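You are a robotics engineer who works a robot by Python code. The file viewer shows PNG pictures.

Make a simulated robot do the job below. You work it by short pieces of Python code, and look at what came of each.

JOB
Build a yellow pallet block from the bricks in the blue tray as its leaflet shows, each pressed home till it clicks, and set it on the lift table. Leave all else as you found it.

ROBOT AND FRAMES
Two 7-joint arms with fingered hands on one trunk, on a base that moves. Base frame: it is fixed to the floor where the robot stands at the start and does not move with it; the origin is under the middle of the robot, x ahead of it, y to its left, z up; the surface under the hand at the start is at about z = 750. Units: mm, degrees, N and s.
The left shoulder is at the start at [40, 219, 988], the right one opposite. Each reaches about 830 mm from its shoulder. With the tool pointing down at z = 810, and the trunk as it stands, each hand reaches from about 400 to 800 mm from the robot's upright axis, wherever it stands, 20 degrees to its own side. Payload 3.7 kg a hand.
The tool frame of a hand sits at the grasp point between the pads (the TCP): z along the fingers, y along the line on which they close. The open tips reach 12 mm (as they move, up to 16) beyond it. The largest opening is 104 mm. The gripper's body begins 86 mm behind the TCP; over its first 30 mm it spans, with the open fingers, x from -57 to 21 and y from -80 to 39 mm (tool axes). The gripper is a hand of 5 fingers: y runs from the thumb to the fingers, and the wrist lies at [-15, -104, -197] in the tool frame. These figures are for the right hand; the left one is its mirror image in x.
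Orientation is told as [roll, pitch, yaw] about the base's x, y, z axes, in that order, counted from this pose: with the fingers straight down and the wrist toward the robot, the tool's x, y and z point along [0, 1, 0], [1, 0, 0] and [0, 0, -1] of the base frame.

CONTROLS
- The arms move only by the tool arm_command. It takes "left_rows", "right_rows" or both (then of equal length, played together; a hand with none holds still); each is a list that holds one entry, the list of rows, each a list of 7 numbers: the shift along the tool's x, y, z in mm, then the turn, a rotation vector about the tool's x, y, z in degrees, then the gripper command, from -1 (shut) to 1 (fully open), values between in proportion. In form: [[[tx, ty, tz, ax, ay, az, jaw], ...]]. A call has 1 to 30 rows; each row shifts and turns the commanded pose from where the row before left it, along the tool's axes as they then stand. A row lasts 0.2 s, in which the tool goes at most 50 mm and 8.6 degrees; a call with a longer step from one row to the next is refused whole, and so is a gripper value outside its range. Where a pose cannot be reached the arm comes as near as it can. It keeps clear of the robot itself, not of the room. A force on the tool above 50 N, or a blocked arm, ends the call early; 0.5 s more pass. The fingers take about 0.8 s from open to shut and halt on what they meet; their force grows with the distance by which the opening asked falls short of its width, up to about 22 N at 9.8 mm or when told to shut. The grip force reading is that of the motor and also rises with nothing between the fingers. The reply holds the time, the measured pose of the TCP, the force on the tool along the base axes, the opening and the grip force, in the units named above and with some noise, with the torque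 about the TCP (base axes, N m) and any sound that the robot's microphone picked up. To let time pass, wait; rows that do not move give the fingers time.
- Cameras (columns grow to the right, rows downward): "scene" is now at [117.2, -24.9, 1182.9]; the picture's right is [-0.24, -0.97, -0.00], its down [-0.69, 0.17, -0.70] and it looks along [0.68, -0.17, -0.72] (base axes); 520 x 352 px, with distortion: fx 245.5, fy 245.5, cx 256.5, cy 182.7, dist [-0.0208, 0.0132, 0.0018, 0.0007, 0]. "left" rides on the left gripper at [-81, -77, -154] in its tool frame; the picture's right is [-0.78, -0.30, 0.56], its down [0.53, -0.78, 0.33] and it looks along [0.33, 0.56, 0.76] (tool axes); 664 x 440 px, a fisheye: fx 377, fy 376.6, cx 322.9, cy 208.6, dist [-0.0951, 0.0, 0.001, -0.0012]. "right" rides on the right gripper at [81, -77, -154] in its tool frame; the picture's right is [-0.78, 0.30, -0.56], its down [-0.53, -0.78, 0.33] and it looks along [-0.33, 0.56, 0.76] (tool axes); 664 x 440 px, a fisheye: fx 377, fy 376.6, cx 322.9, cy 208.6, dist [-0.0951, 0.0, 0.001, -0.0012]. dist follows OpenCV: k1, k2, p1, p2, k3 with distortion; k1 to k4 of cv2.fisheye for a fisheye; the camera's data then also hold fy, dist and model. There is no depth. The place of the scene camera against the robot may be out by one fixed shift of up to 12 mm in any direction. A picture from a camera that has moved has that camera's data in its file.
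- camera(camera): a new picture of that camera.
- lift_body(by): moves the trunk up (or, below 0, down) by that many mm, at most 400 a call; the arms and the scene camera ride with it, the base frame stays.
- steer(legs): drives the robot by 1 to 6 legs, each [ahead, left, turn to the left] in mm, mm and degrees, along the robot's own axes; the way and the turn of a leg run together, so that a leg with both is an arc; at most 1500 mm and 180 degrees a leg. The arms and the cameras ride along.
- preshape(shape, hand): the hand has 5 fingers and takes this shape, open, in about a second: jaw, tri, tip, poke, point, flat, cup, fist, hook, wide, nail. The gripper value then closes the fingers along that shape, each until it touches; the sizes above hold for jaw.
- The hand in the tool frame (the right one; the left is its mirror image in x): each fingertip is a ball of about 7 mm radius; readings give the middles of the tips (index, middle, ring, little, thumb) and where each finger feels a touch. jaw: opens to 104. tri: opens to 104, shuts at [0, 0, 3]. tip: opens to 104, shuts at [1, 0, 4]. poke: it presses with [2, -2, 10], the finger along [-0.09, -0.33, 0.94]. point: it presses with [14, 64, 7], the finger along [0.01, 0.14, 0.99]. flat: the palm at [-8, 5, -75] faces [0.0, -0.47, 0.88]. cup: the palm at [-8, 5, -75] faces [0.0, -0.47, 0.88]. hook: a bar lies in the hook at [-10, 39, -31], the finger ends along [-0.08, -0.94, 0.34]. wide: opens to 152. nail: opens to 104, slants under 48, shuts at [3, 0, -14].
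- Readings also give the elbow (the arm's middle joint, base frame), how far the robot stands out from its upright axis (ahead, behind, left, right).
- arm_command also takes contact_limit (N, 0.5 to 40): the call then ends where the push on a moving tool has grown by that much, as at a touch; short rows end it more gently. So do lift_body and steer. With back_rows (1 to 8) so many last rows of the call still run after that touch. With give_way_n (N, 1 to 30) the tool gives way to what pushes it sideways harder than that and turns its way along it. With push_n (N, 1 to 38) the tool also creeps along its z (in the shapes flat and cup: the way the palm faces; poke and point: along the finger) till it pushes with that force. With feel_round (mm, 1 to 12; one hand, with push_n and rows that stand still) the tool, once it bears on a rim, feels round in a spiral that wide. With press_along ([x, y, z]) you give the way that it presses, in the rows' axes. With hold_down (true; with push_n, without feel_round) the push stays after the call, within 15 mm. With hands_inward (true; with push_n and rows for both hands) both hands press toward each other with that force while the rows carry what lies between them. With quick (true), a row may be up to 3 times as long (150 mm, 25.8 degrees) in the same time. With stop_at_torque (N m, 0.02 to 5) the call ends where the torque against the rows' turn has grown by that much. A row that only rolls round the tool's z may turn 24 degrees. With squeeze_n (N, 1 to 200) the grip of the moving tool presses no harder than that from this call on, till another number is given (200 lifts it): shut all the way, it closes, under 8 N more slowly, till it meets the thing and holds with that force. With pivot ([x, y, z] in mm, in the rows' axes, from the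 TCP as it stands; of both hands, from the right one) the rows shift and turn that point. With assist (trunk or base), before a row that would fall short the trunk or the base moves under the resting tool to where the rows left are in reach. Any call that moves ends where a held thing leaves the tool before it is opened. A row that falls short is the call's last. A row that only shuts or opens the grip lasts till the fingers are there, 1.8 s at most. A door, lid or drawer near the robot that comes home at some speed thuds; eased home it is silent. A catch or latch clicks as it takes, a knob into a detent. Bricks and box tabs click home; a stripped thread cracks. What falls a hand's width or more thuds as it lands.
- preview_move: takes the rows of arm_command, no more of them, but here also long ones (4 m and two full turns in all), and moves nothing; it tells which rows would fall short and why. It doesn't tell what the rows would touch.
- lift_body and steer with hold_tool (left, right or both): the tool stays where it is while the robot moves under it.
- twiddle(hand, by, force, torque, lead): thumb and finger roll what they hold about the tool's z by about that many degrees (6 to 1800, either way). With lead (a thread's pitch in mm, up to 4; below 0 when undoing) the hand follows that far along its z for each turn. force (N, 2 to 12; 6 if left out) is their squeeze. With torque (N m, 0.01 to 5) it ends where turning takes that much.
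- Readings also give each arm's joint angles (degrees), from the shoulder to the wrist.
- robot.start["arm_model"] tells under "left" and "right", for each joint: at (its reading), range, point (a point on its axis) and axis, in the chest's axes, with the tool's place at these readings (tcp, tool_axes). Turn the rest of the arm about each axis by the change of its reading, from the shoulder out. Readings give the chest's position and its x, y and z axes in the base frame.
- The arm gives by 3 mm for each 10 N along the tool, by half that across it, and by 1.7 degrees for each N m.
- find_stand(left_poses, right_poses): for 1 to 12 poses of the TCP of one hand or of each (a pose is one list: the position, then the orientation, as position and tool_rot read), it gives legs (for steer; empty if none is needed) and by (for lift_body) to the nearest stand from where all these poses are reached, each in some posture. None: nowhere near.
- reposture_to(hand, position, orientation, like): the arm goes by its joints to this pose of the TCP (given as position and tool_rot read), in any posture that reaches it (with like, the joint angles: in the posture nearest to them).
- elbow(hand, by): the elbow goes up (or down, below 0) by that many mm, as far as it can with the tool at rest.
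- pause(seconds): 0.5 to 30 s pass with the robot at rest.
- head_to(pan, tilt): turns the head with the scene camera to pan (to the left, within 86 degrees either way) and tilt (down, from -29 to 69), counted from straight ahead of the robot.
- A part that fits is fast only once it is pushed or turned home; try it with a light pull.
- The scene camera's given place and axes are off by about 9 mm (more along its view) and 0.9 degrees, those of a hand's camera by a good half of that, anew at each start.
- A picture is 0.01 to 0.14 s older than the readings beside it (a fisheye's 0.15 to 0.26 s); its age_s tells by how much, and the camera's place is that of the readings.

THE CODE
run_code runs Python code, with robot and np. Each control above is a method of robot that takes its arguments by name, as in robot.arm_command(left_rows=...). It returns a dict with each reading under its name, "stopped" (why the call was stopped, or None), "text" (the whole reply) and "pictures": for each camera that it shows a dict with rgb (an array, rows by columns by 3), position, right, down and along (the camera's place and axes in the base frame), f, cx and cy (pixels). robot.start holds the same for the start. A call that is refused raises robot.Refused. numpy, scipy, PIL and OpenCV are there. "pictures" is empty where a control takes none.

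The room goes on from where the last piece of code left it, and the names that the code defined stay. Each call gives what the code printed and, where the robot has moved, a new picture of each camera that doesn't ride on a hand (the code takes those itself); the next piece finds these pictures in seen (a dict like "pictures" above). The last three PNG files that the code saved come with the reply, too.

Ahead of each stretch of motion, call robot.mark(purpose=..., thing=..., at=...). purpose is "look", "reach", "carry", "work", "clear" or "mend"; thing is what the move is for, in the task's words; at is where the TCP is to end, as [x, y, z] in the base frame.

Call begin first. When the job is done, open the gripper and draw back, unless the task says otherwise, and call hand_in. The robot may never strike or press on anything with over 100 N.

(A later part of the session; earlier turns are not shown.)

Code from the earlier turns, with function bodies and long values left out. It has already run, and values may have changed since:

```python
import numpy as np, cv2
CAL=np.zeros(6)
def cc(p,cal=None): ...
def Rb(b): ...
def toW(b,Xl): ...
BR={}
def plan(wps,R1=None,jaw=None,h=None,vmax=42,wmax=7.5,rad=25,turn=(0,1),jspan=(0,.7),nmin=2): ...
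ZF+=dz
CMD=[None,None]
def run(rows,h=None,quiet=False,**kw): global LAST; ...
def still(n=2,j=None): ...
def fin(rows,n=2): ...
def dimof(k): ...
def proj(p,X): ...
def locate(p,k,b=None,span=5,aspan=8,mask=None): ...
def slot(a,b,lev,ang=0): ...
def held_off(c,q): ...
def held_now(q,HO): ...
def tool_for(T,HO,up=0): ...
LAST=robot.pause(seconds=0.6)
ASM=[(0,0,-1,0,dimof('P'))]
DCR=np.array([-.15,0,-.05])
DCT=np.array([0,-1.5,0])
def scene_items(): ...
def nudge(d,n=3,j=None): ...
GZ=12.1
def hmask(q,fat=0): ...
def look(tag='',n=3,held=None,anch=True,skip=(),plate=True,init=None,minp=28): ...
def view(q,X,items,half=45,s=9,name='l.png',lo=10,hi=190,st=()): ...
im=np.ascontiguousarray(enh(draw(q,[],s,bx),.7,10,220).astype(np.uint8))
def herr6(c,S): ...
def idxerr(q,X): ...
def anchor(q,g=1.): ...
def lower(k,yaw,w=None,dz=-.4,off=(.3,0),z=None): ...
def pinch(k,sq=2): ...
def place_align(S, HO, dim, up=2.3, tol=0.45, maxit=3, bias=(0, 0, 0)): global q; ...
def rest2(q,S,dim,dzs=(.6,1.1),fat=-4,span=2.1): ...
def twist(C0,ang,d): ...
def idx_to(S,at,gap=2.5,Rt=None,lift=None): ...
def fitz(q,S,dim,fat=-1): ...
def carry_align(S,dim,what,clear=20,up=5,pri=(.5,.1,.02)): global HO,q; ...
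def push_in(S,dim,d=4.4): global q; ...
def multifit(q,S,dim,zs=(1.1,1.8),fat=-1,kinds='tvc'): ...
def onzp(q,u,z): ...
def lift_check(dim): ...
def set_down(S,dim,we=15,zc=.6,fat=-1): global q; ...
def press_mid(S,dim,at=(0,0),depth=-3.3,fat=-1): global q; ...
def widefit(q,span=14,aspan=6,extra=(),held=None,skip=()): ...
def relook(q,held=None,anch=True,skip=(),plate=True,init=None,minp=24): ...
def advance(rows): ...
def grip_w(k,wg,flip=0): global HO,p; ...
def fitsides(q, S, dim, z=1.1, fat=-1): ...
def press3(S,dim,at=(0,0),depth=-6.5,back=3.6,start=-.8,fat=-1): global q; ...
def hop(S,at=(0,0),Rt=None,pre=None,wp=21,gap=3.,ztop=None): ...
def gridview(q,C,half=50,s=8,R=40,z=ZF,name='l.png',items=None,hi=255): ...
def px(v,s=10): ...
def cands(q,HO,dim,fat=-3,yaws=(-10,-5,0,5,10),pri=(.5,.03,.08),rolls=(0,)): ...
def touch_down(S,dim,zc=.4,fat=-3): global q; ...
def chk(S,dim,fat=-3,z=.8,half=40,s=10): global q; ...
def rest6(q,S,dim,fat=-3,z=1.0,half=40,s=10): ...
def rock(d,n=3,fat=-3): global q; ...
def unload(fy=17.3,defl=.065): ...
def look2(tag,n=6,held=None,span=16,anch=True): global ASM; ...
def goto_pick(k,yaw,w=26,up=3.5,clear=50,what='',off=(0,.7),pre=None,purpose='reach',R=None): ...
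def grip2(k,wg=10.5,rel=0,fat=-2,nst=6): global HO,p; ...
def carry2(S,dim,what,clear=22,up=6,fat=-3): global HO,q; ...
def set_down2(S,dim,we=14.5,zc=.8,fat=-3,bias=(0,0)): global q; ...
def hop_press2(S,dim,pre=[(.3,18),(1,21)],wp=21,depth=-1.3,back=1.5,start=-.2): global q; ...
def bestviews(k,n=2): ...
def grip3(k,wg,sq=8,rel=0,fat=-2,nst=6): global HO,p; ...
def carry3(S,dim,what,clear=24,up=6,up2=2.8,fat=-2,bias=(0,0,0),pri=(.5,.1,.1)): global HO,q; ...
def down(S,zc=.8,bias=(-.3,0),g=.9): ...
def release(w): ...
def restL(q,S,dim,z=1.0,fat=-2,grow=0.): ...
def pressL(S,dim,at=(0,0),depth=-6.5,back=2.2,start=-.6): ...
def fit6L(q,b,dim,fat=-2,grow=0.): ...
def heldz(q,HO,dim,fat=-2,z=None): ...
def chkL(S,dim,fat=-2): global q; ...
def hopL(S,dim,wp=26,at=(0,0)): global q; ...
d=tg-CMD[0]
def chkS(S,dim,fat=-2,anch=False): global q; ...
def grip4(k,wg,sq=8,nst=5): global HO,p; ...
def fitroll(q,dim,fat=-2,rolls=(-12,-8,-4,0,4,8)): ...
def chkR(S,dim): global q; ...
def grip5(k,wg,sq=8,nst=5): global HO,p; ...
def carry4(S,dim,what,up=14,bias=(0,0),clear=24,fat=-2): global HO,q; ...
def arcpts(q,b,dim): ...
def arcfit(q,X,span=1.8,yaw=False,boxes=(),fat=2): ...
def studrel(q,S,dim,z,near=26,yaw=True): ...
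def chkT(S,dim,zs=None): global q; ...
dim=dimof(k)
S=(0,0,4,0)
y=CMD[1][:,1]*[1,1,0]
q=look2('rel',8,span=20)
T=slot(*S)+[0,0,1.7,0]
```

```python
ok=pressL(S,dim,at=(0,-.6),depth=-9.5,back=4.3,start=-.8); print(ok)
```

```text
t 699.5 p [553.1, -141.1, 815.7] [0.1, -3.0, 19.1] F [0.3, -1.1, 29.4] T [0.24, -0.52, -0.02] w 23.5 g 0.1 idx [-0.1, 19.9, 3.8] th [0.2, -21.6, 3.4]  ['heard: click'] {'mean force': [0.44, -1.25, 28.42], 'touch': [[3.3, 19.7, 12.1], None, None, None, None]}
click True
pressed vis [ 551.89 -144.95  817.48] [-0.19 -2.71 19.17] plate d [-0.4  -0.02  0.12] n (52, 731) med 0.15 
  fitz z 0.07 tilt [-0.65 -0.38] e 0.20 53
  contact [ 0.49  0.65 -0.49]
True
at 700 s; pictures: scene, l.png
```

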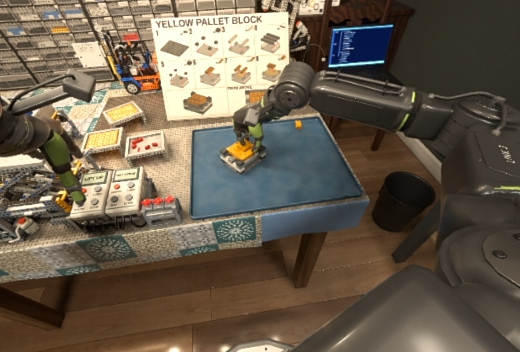

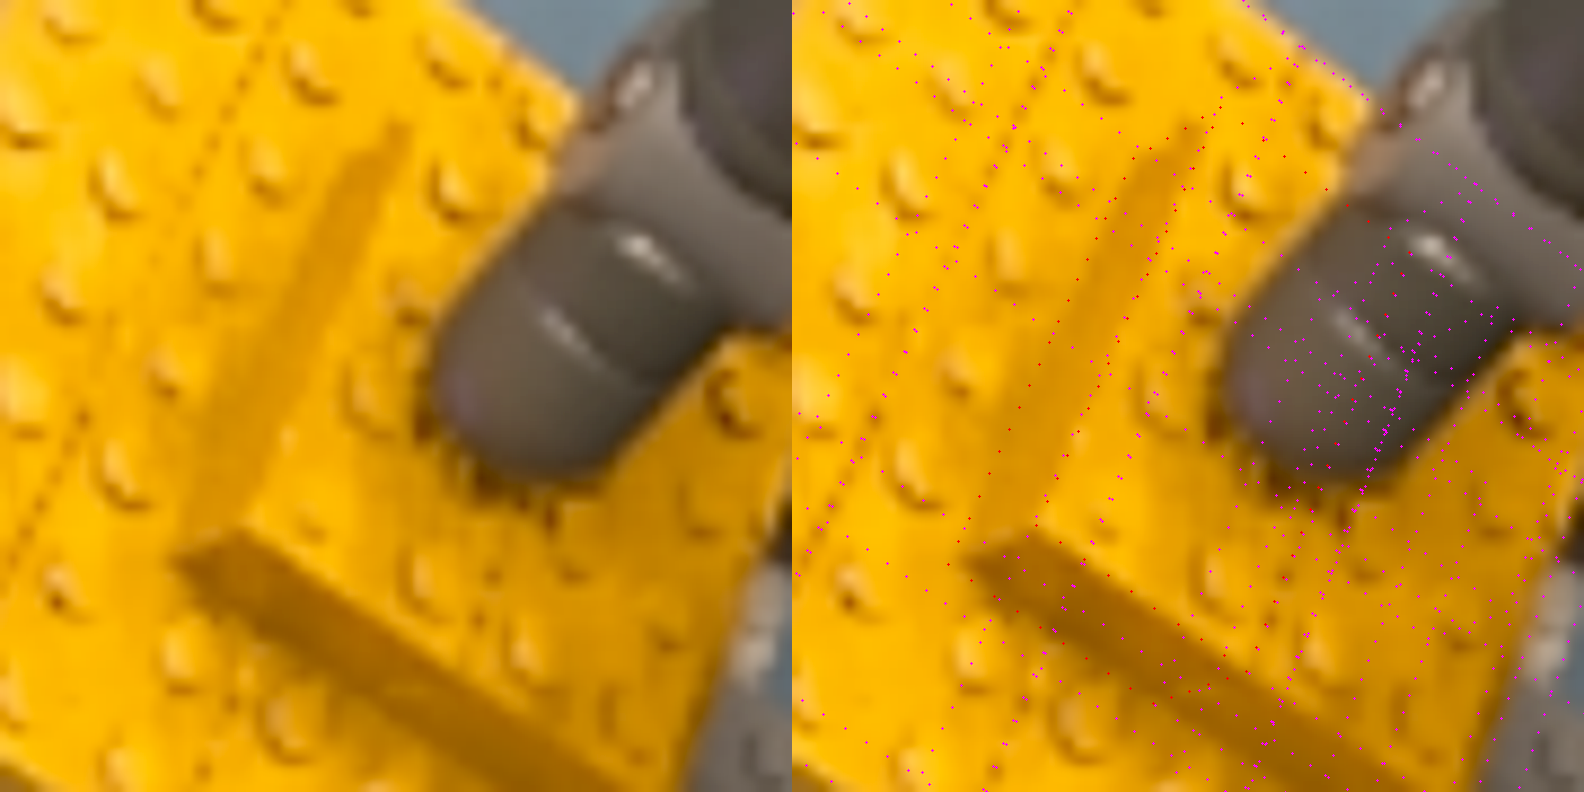

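```python
ASM.append((0,0,4,0,dim))
k='yc'; dim=dimof(k); S=(0,16,4,0); what='yellow 2x4 brick'
pre=unload(fy=19.9,defl=.06)
q=goto_pick(k,-30.3,w=40,up=14,clear=56,what=what,off=(1.4,2.7),pre=pre)
print(BR[k],BR['P'],q['vt'],CMD[0],q['ft'][[0,4]])
view(q,BR[k],[(BR[k],dim)],90,4.4,hi=255,st=[(BR[k],dim)])
```

```text
unload [  0.6   2.5 -21. ]
 [-0.05, -0.02, -0.2]
[wide d [0. 0. 0.] score 0.0] at yc vis [ 613.35 -365.92  780.72] [  0.25   0.32 -30.28] P [ 569.6 -136.   755.6   14.5] (46, 0) med 0.07   vis-cmd [-0.81 -1.89 -0.99] [0.38 0.15 0.02]
yc at [ 616.75 -363.59  755.6   -30.09] moved [ 0.   -0.02  0.2 ] score 13.6 err 0.13 n 74
[ 616.75347592 -363.58774783  755.6         -30.08953563] [ 569.63100936 -135.97387051  755.6          14.51064007] [ 613.35167689 -365.918277    780.71783875] [ 613.67664346 -365.16304578  781.11217287] [[ -0.1  27.3   4.1]
 [ -0.2 -26.3   3.1]]
at 704 s; pictures: scene, l.png
```

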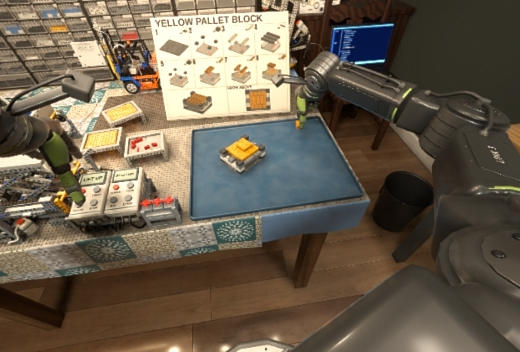

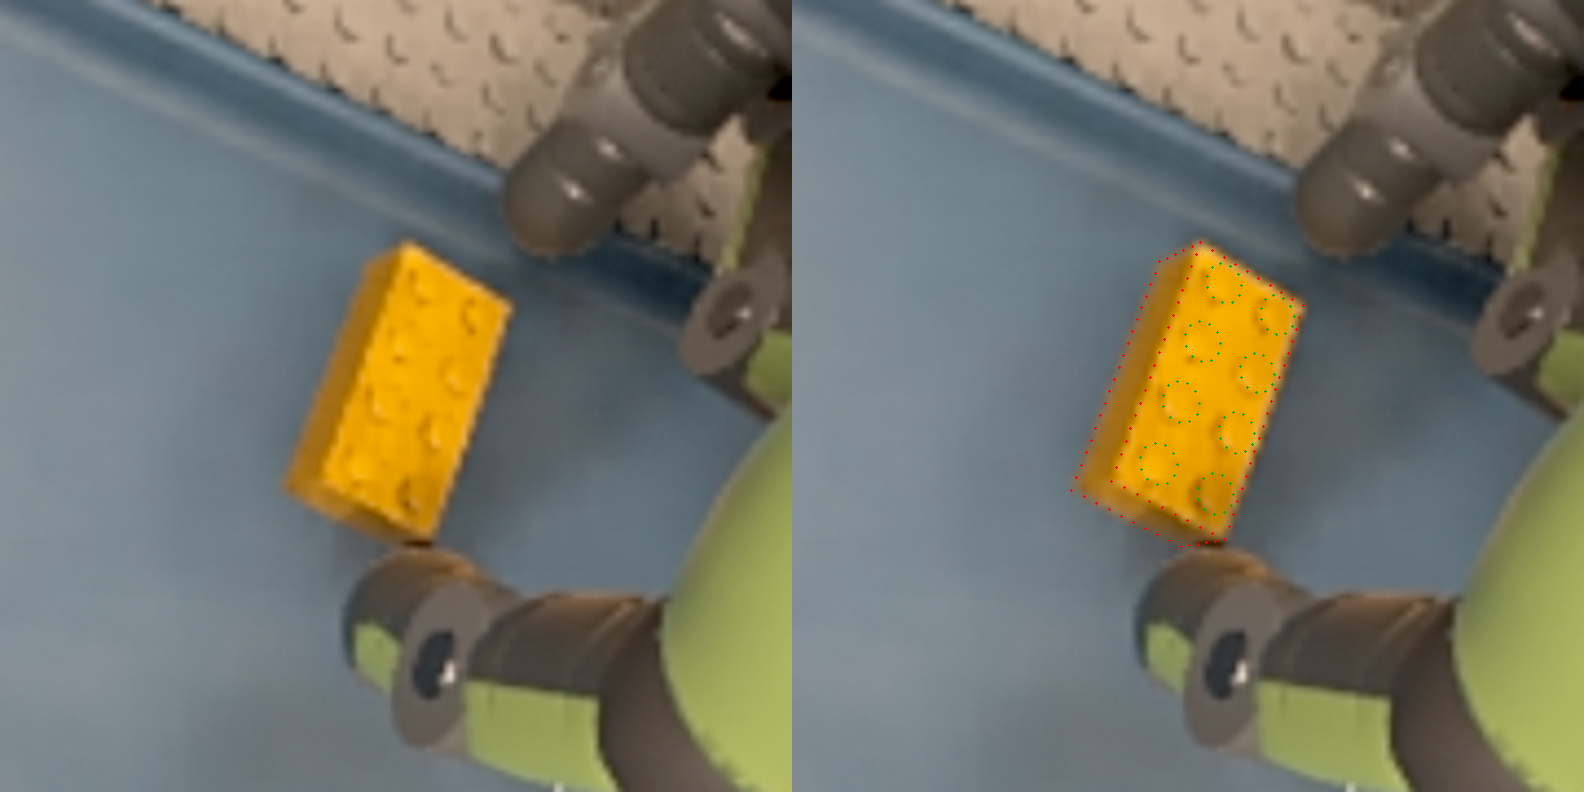

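```python
pc=cc(q,CAL+q['dc']); b=BR[k]
u0=proj(pc,b[:3][None])[0]; print(u0)
from PIL import Image, ImageDraw
x0,y0=int(u0[0]-70),int(u0[1]-90); im=Image.fromarray(q['rgb'][y0:y0+110,x0:x0+150]).resize((1500,1100),Image.BICUBIC); d=ImageDraw.Draw(im)
for dist,z,col in [(26,0,'red'),(30,0,'yellow'),(34,0,'lime'),(30,10,'cyan'),(34,10,'magenta'),(38,10,'white')]:
    X=np.array([toW(b,np.array([dist,s,z])) for s in (-6,0,6,12,18,24)]); uv=(proj(pc,X)-[x0,y0]+.5)*10
    for p_ in uv: d.ellipse([p_[0]-4,p_[1]-4,p_[0]+4,p_[1]+4],fill=col)
im.save('w.png')
```

```text
[303.45231782 288.13691321]
Traceback (most recent call last):
  File "code343", line 4, in <module>
    x0,y0=int(u0[0]-70),int(u0[1]-90); im=Image.fromarray(q['rgb'][y0:y0+110,x0:x0+150]).resize((1500,1100),Image.BICUBIC); d=ImageDraw.Draw(im)
                                          ~~~~~~~~~~~~~~~^^^^^^^^^^^^^^^^^^^^^^^^^^^^^^^
TypeError: Cannot handle this data type: (1, 1, 3), <f8
at 704 s; pictures: none, as the robot has not moved
```

```python
im=Image.fromarray(np.clip(q['rgb'][y0:y0+110,x0:x0+150]*1.2,0,255).astype(np.uint8)).resize((1500,1100),Image.BICUBIC); d=ImageDraw.Draw(im)
for dist,z,col in [(26,0,'red'),(30,0,'yellow'),(34,0,'lime'),(30,10,'cyan'),(34,10,'magenta'),(38,10,'white')]:
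    X=np.array([toW(b,np.array([dist,s,z])) for s in (-6,0,6,12,18,24)]); uv=(proj(pc,X)-[x0,y0]+.5)*10
    for p_ in uv: d.ellipse([p_[0]-4,p_[1]-4,p_[0]+4,p_[1]+4],fill=col)
im.save('w.png')
```

```text
at 704 s; pictures: w.png
```

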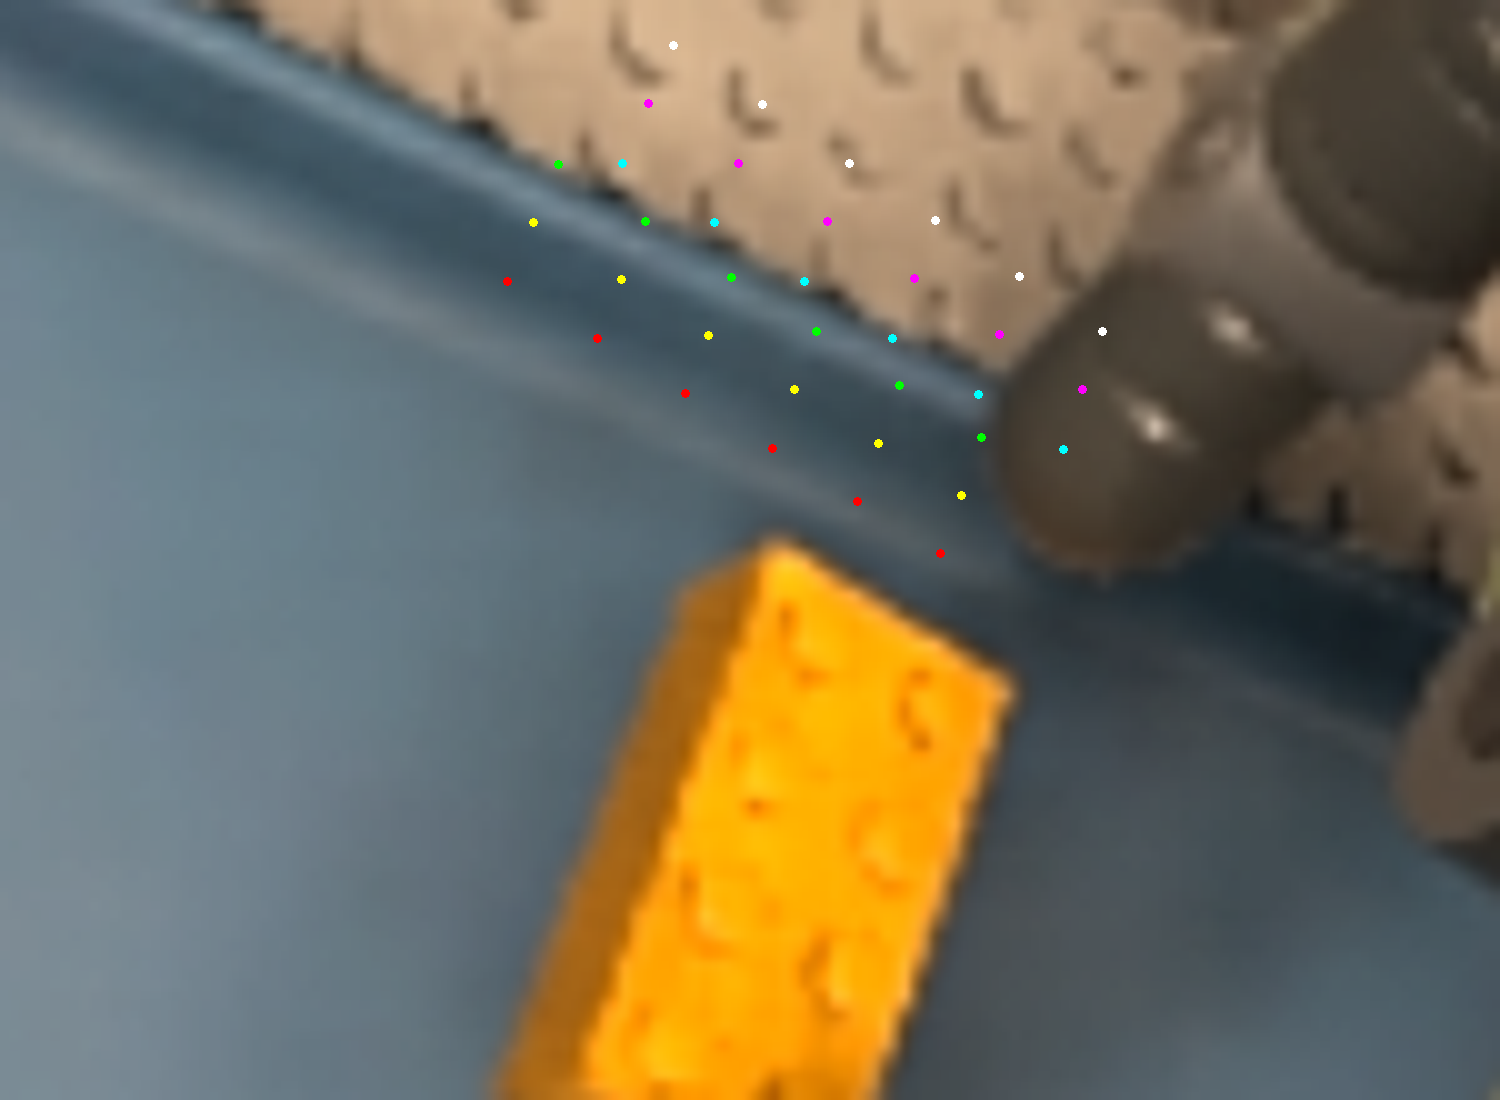

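```python
lower(k,-30.1,w=35,dz=11.5,off=(1.7,3.0)); print(LAST['right_mean force'],LAST.get('right_touch'))
q=look('low',8,anch=True); print('brick in tool',held_off(BR[k],q),q['ft'][[0,4]])
view(q,BR[k],[(BR[k],dim)],90,4.4,hi=255,st=[(BR[k],dim)])
```

```text
[0.22, 0.35, 0.04] None
[wide d [0. 0. 0.] score 0.0] low vis [ 612.56 -363.86  778.87] [ -0.12  -0.02 -30.19] plate d [0. 0. 0.] n (45, 0) med 0.06 (plate kept)  vis-cmd [-0.75 -0.31 -0.33] [-0.11  0.05 -0.09]
brick in tool (array([ 2.3969949 ,  3.48131291, 23.26109164]), np.float64(0.09889799820602363)) [[  0.6  23.3   3.9]
 [  0.2 -24.3   3.8]]
at 705 s; pictures: scene, l.png
```

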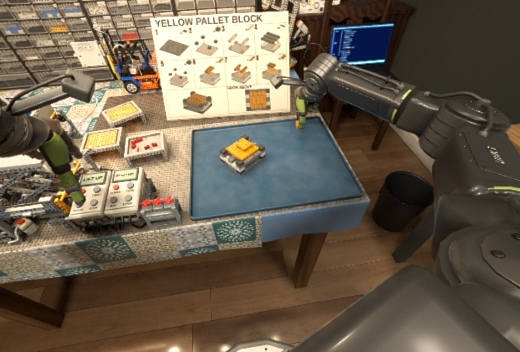

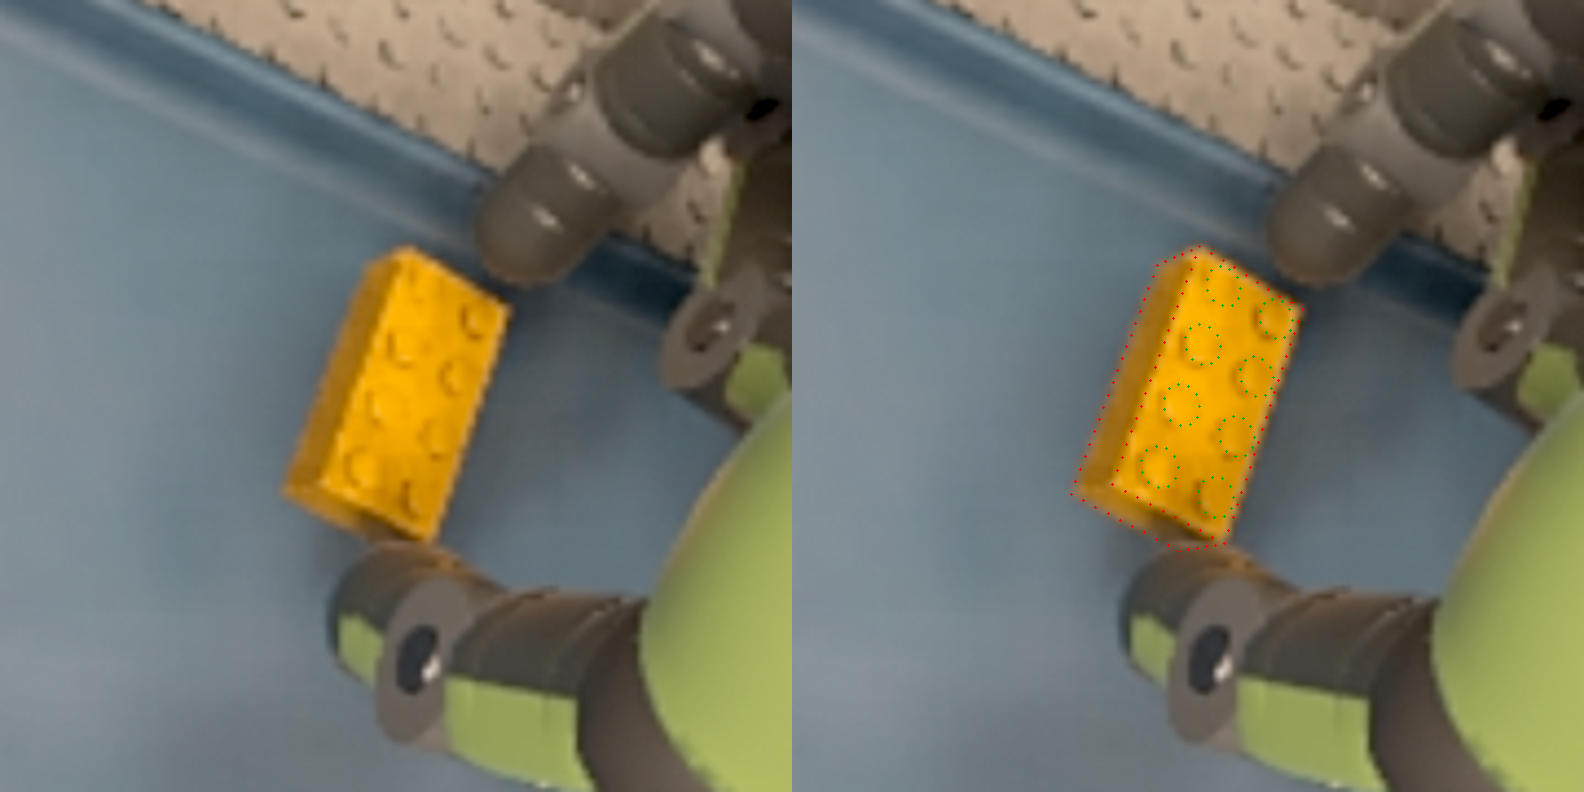

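```python
b=BR[k]; R=CMD[1]; 
P1=np.array([b[0],b[1],ZF+GZ+9])-R@np.array([1.6,2.0,0]); P2=np.array([b[0],b[1],ZF+GZ+3.5])-R@np.array([1.6,2.0,0]); P3=np.array([b[0],b[1],ZF+GZ-1.7])-R@np.array([1.6,4.0,0])
rows=fin(plan([P1,P2,P3],R,vmax=2.6,rad=1),3); print(np.array(rows).round(2))
run(rows,contact_limit=7)
q=look('low',8,anch=False); c=locate(q,k,span=5,aspan=10,mask=hmask(q,-3)); print('brick in tool',held_off(c,q),q['ft'][[0,4]])
view(q,c,[(c,dim)],70,5.7,hi=255,st=[(c,dim)])
```

```text
[[ 0.22  0.57  1.01  0.    0.    0.   -0.33]
 [ 0.26  0.66  1.8   0.    0.    0.   -0.33]
 [ 0.03  0.06  2.42  0.    0.    0.   -0.33]
 [ 0.   -0.11  2.57  0.    0.    0.   -0.33]
 [ 0.   -0.77  2.29  0.    0.    0.   -0.33]
 [ 0.   -0.7   1.82  0.    0.    0.   -0.33]
 [ 0.   -0.42  1.1   0.    0.    0.   -0.33]
 [ 0.    0.    0.    0.    0.    0.   -0.33]
 [ 0.    0.    0.    0.    0.    0.   -0.33]
 [ 0.    0.    0.    0.    0.    0.   -0.33]]
t 707.4 p [614.3, -358.8, 764.9] [0.1, -0.2, -30.3] F [-1.2, 0.3, 3.5] T [0.0, -0.06, 0.02] w 34.8 g 0.1 idx [0.6, 23.3, 3.9] th [0.2, -24.3, 3.8]   {'mean force': [-0.91, 0.92, 3.81], 'touch': [[1.8, 30.8, 3.8], None, None, None, [3.4, -29.1, 12.6]]}
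[wide d [0. 0. 0.] score 0.0] low vis [ 611.66 -362.1   766.96] [  0.06  -0.08 -30.24] plate d [0. 0. 0.] n (31, 0) med 0.11 (plate kept)
yc at [ 611.17 -360.46  755.6   -29.28] moved [-5.58  3.13  0.81] score 11.8 err 0.17 n 63
brick in tool (array([ 1.15745346, -1.26512935, 11.36307197]), np.float64(0.958534588103138)) [[  0.6  23.3   3.9]
 [  0.2 -24.3   3.8]]
at 707 s; pictures: scene, l.png
```

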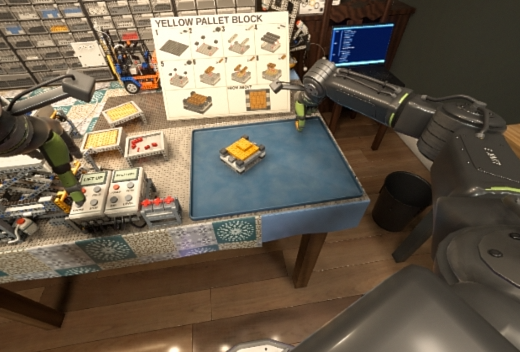

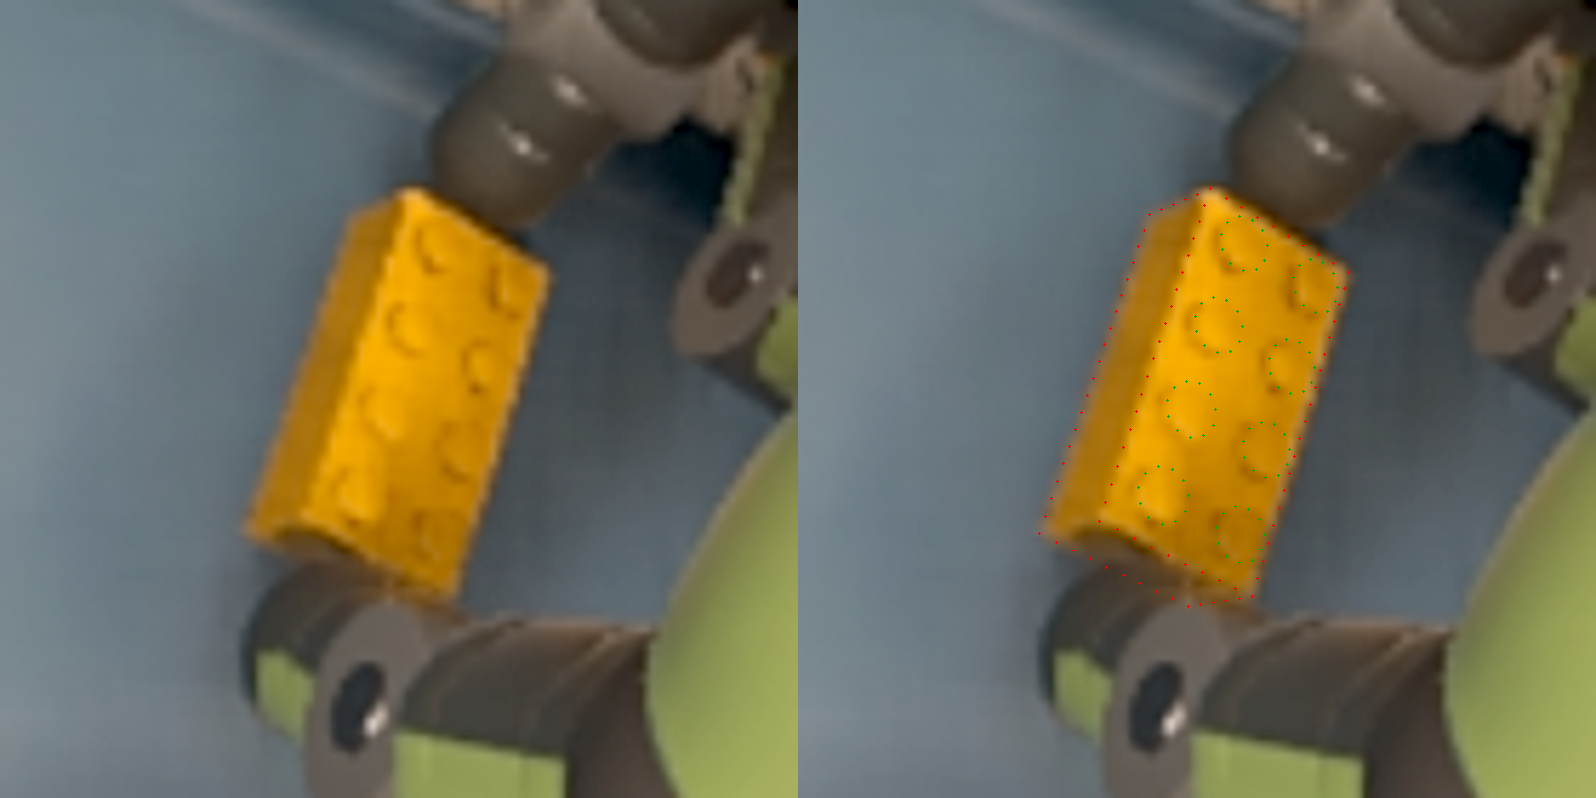

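```python
BR[k]=c
c,e,n=grip5(k,25.5)
```

```text
t 709.1 p [613.8, -358.6, 764.8] [0.1, 0.1, -30.1] F [-1.1, 0.4, 3.5] T [0.02, 0.01, -0.01] w 27.7 g 7.0 idx [-0.2, 19.2, 3.7] th [-0.4, -22.8, 3.6]   {'mean force': [-1.61, 0.86, 3.95], 'touch': [[1.1, 15.5, 6.4], None, None, None, [1.2, -19.1, 4.9]]}
grip (by command) [ 1.72 -2.16 10.4 ] 0.6 0.18 51
grip 6 [ 0.99 -1.47 11.43] 0.7 [-1. -0.] 0.12 52
at 709 s; pictures: scene, r.png
```

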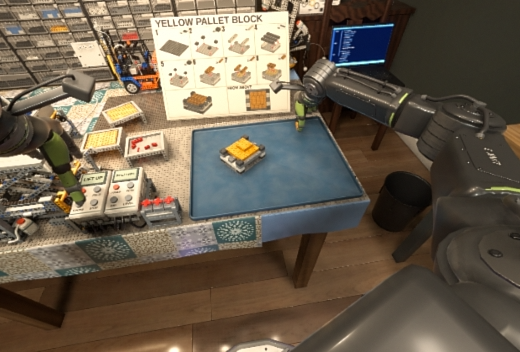

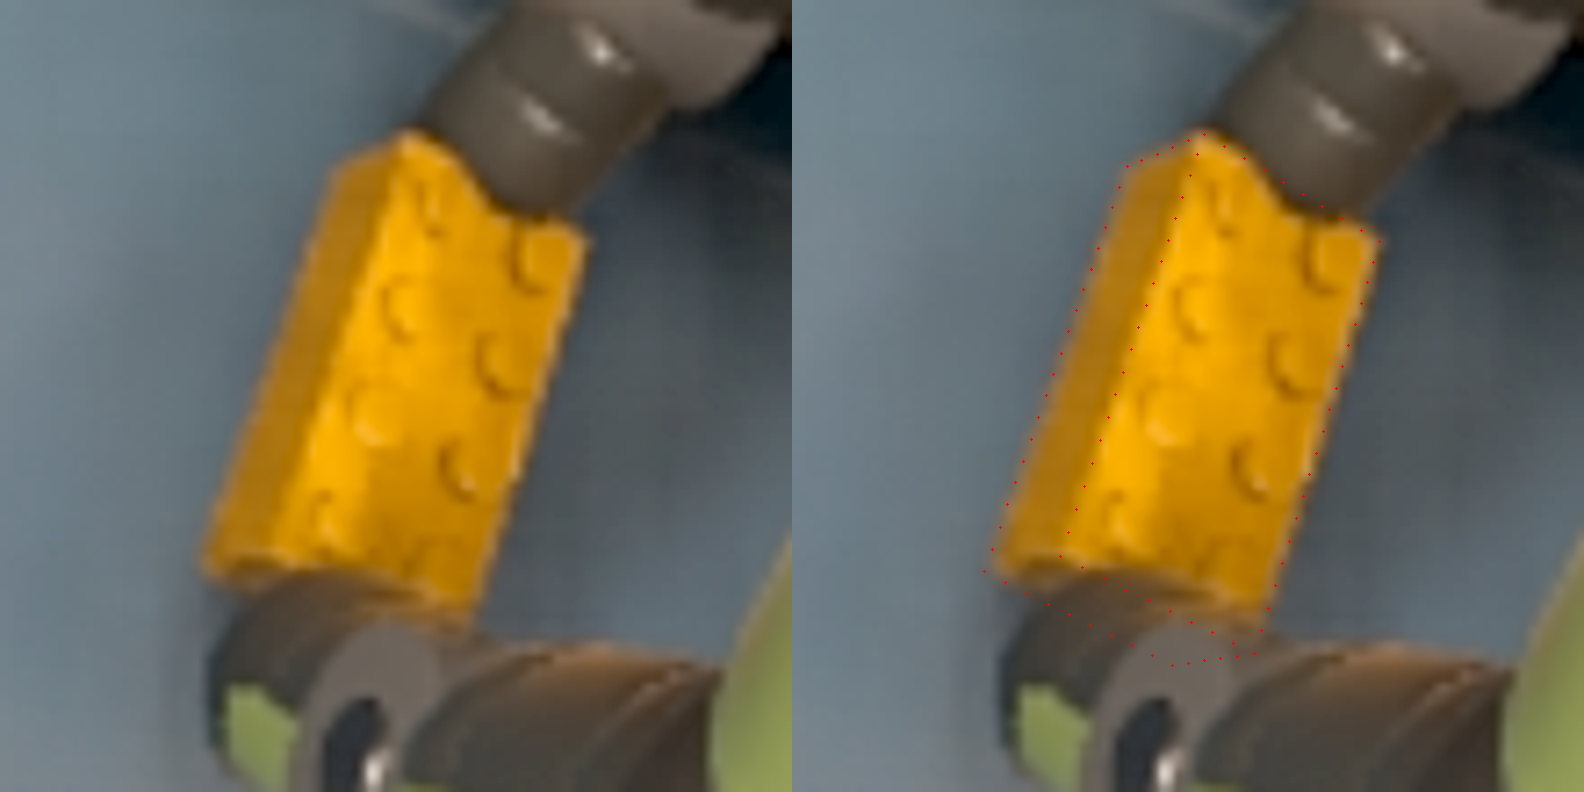

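```python
HO=(np.array([1.2,-1.5,11.5]),.7)
robot.mark(purpose='carry',thing=what,at=[round(x) for x in tool_for(slot(*S),HO,0)[0]])
yv=CMD[1][:,1]*[1,1,0]
run([nudge([0,0,2],0)[0],nudge(np.array([0,0,3])-.5*yv,0)[0],nudge(np.array([0,0,4])-yv,0)[0]]+still(1),quiet=True)
t=LAST.get('right_touch'); print('lift g',LAST['right_gripper_force'],'w',LAST['right_gripper_width'],t,LAST['stopped'])
if (not LAST['stopped']) and t is not None and t[0] is not None and t[4] is not None:
    c,h=carry4(S,dim,what,up=14,bias=(0,2.5),clear=26)
```

```text
lift g 4.8 w 27.6 [[0.1, 16.4, 4.6], None, None, None, [-0.1, -16.1, 2.5]] None
t 714.9 p [567.9, -114.9, 820.9] [0.0, -0.2, 13.7] F [0.2, 0.2, -0.5] T [-0.01, 0.01, -0.01] w 26.3 g 5.6 idx [0.6, 20.4, 3.9] th [0.3, -22.1, 3.3]   {'mean force': [0.17, -0.28, -0.09], 'touch': [[0.4, 14.7, 3.9], None, None, None, [-0.3, -17.0, 2.6]]}
[wide d [1.1 0.2 1. ] score 7.2] hover vis [ 566.29 -118.33  822.39] [-0.17 -0.07 13.7 ] P [ 571.3 -136.2  755.6   15.2] (0, 724) med 0.12   vis-cmd [-0.44  0.54 -0.31] [-0.15 -0.11 -0.12]
hover vis [ 566.4 -118.4  822.4] [-0.17 -0.07 13.69] plate d [ 0.12 -0.08  0.  ] n (0, 725) med 0.12 
  heldz [ 1.41 -1.49 11.5 ] 0.33 err [-1.58  3.93 13.69 -1.18] e 0.30 n 46
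  6: [ 1.05 -1.1  11.54] [-2.2  7.8]
at 715 s; pictures: scene, l.png
```

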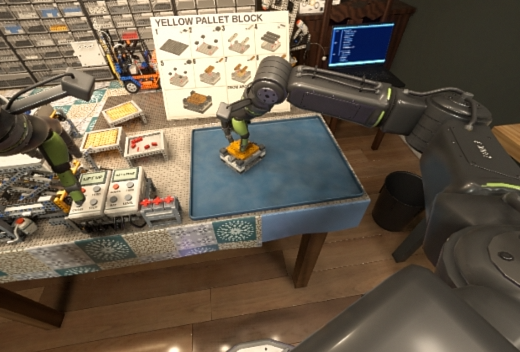

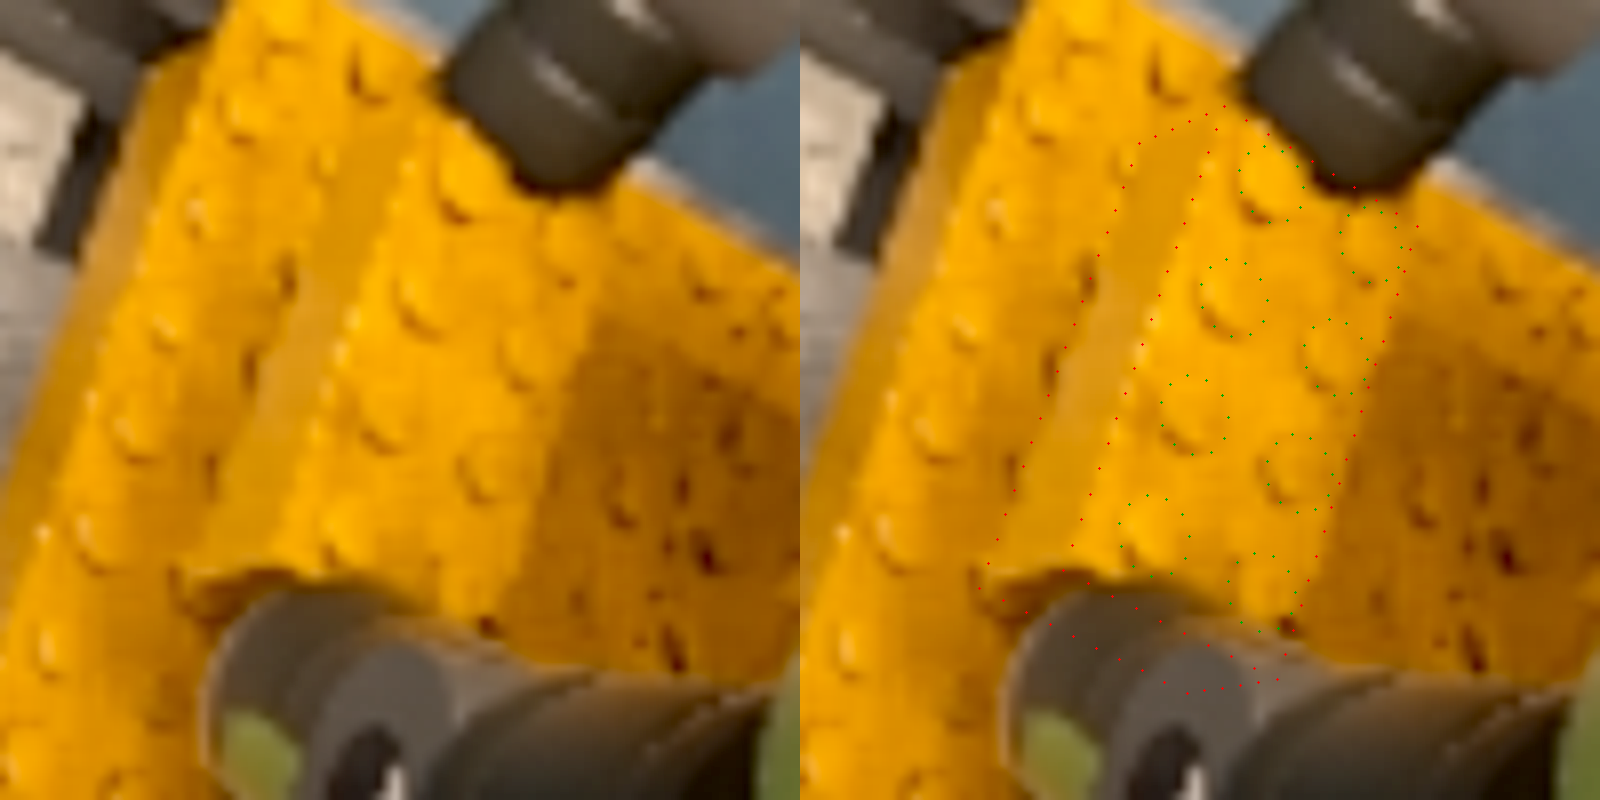

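```python
for z in (11.0,11.5,12.0):
    H0=(np.array([1.3,-1.3,z]),.6); hb=held_now(q,H0)
    rh=arcfit(q,arcpts(q,hb,dim),span=2.2,yaw=True,fat=-1)
    hb2=hb+np.r_[Rb(BR['P'])@[rh[1],rh[2],0],rh[3]]
    h=held_off(hb2,q); print(z,rh.round(2),h[0].round(2),round(h[1],2), herr6(hb2,S).round(2))
hb=held_now(q,(np.array([1.3,-1.3,11.5]),.5))
for g in (-.05,.1):
  for dd in ((0,0),(.4,0),(-.4,0),(0,.4),(0,-.4)):
    c6,e,n=fit6L(q,hb+[dd[0],dd[1],0,0],dim,grow=g); print(held_off(c6,q)[0].round(2),c6[4:].round(1),round(e,2),n)
```

```text
11.0 [8.55 0.1  0.3  0.   7.  ] [ 1.6  -1.21 11.  ] 0.6 [-1.29  4.11 14.19 -0.91]
11.5 [ 8.64  0.3   0.   -0.5   7.  ] [ 1.31 -1.   11.5 ] 0.1 [-1.09  3.81 13.69 -1.41]
12.0 [ 8.7  0.5 -0.3 -0.5  7. ] [ 1.01 -0.79 12.  ] 0.1 [-0.89  3.51 13.19 -1.41]
[ 1.17 -1.45 11.48] [-1.5  2.9] 0.2 50
[ 1.1  -1.4  11.56] [-1.6  2.9] 0.19 52
[ 1.15 -1.41 11.5 ] [-1.6  2.8] 0.2 51
[ 1.08 -1.33 11.59] [-1.7  2.7] 0.18 52
[ 1.08 -1.58 11.63] [-1.7  0. ] 0.26 48
[ 1.01 -1.26 11.98] [-1.  3.] 0.21 49
[ 0.98 -1.24 12.02] [-1.  3.] 0.21 49
[ 1.   -1.25 11.98] [-1.   2.9] 0.21 49
[ 1.09 -1.28 11.86] [-0.9  2.9] 0.24 48
[ 0.83 -1.36 12.23] [-1.3  0.1] 0.26 47
at 715 s; pictures: none, as the robot has not moved
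```

```python
HO=(np.array([1.2,-1.1,11.7]),.3)
T=slot(*S)+np.r_[Rb(BR['P'])@[-.2,1.3,0],0]; tp,Rt=tool_for(T,HO,4.4); c0=CMD[0].copy()
rows=fin(plan([[tp[0],tp[1],c0[2]-3],tp],Rt,vmax=3.5,rad=1.5,turn=(0,.5)),3); run(rows,quiet=True)
e=chkT(S,dim)
```

```text
chk vis [ 569.1  -119.2   813.07] [-0.02 -0.04 15.1 ] plate d [0.49 0.03 0.01] n (0, 711) med 0.12 
F [-0.22, -0.04, 0.14] hand err [0.69 2.33 4.17 0.2 ] g 5.9 [[0.5, 15.1, 4.0], None, None, None, [-0.9, -17.2, 2.9]] cmd-vis [-1.36 -0.94  0.23]
  studs: deck [ 7.49 -0.1   0.1   0.    9.  ] brick [9.61 0.8  2.2  1.5  6.  ] -> err [0.9  2.1  4.17 1.5 ]
at 717 s; pictures: scene, l.png
```

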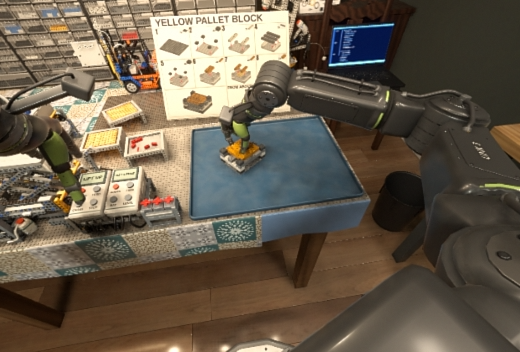

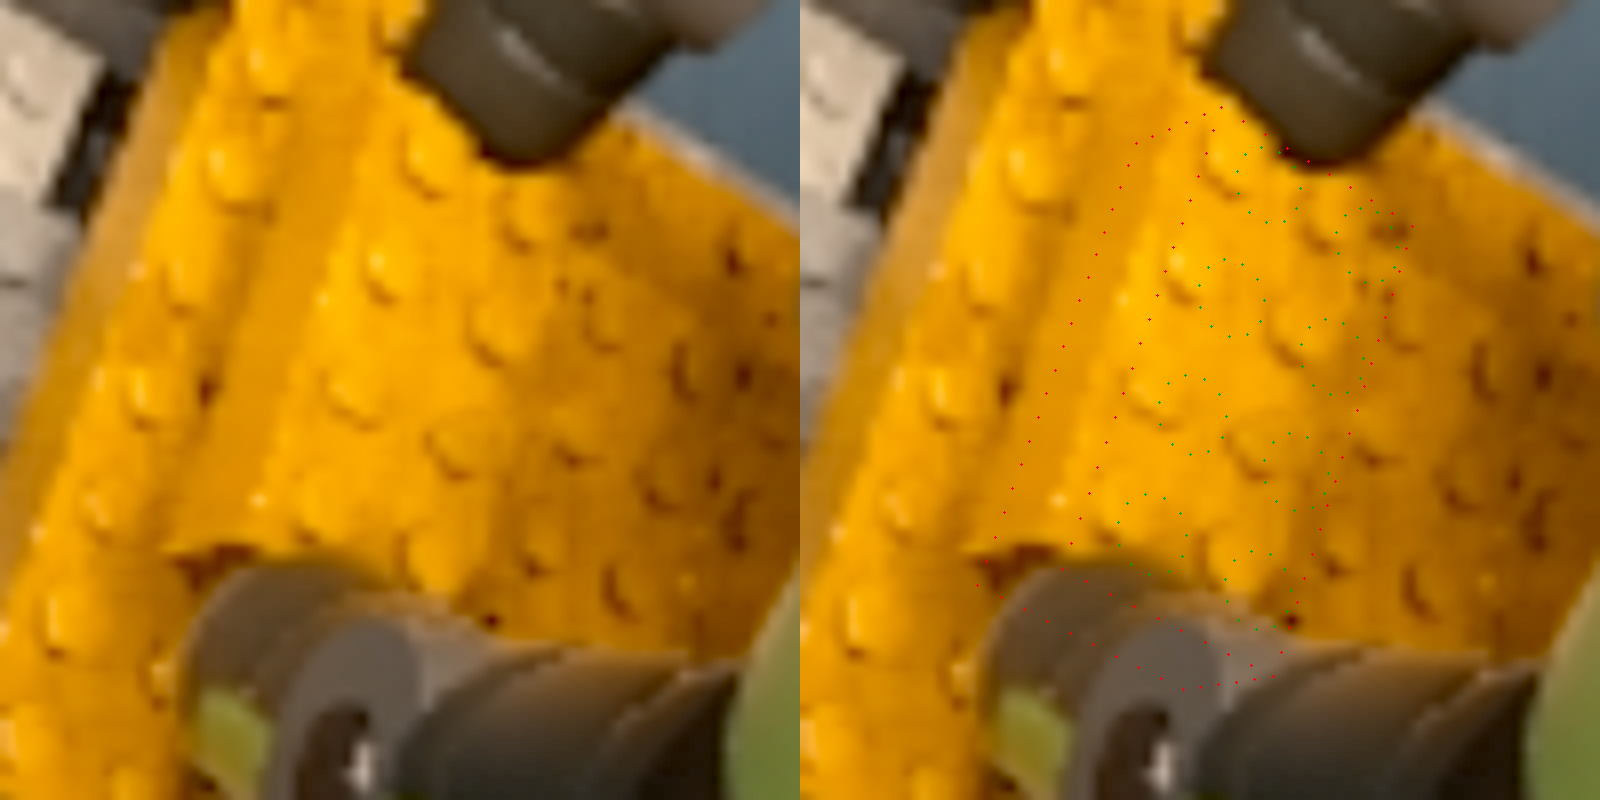

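```python
run(nudge(Rb(BR['P'])@np.array([-.8,-2.1,0])+[0,0,-1.6],4),quiet=True)
e=chkT(S,dim)
```

```text
chk vis [ 569.04 -122.45  811.51] [-0.07 -0.02 15.07] plate d [ 0.01 -1.17  0.23] n (0, 696) med 0.11 
F [0.21, 0.59, 0.39] hand err [ 0.13  0.33  2.61 -0.06] g 4.0 [[0.5, 14.6, 4.1], None, None, None, [-0.3, -16.3, 3.2]] cmd-vis [-1.25  0.09  0.19]
  studs: deck [ 7.27 -0.1   0.    0.   11.  ] brick [8.21 0.3  0.1  0.5  7.  ] -> err [0.4  0.1  2.61 0.5 ]
at 718 s; pictures: scene, l.png
```

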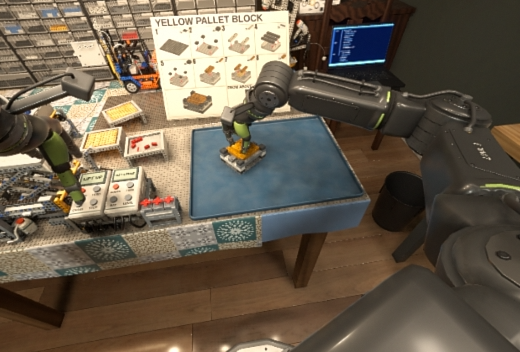

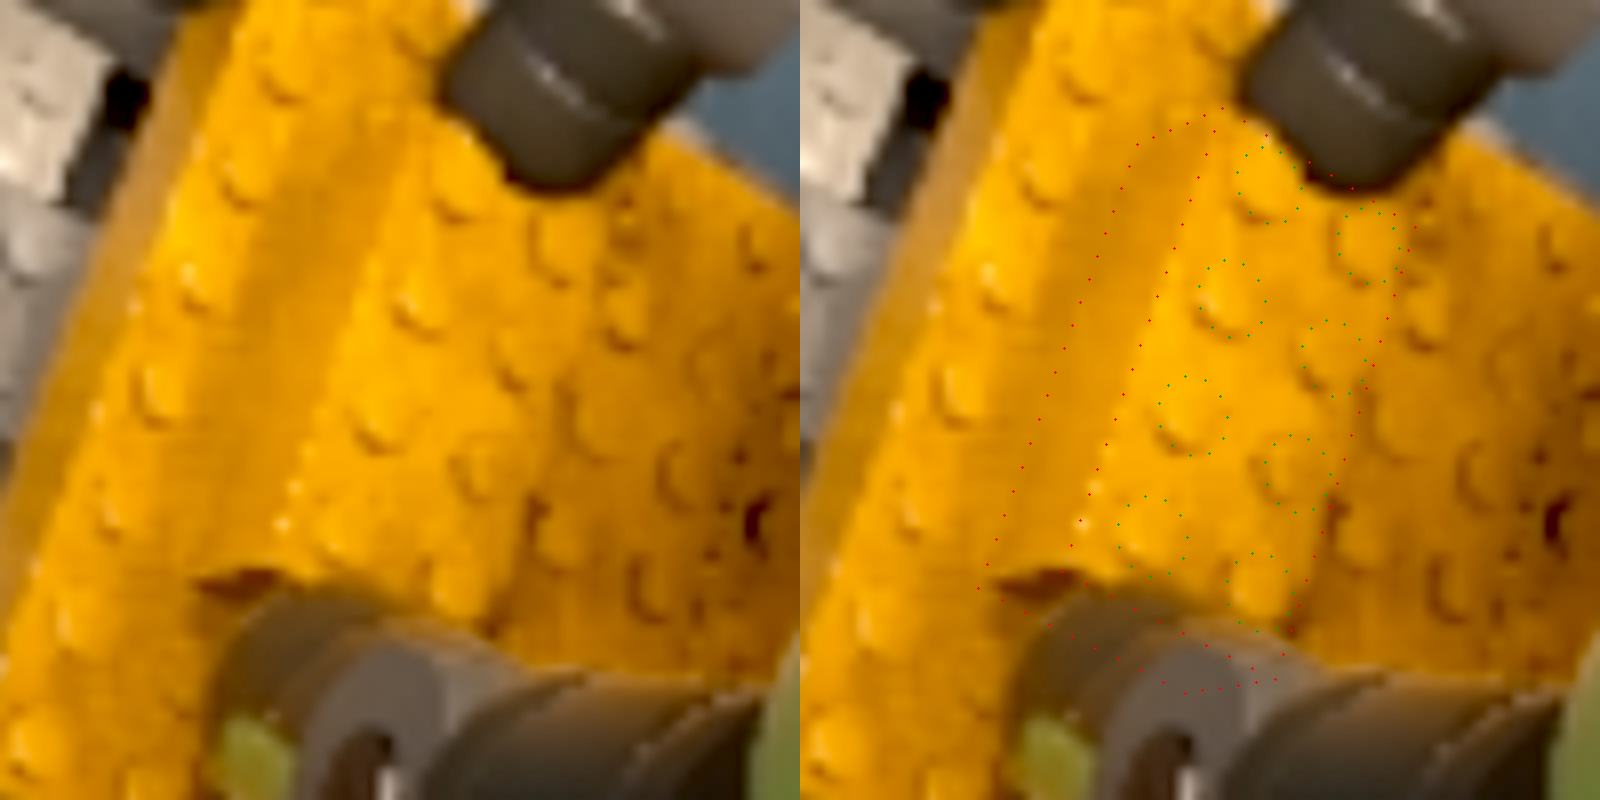

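```python
run(nudge(Rb(BR['P'])@np.array([-.6,0,0])+[0,0,-1.4],3),quiet=True)
e=chkT(S,dim,zs=(1.1,1.7))
```

```text
chk vis [ 568.57 -121.17  810.44] [-0.1  -0.04 14.96] plate d [0.08 1.69 0.  ] n (0, 699) med 0.12 
F [0.87, 0.12, 0.75] hand err [-0.5   0.08  1.54 -0.17] g 5.5 [[0.6, 15.1, 3.9], None, None, None, [-0.4, -16.5, 3.0]] cmd-vis [-1.73 -1.28 -0.14]
  studs: deck [ 8.53 -0.1   0.1   0.   10.  ] brick [ 9.47  0.    0.   -0.5   7.  ] -> err [ 0.1 -0.1  1.1 -0.5]
  studs: deck [ 8.53 -0.1   0.1   0.   10.  ] brick [ 9.46 -0.2   0.3  -0.5   7.  ] -> err [-0.1  0.2  1.7 -0.5]
at 719 s; pictures: scene, l.png
```

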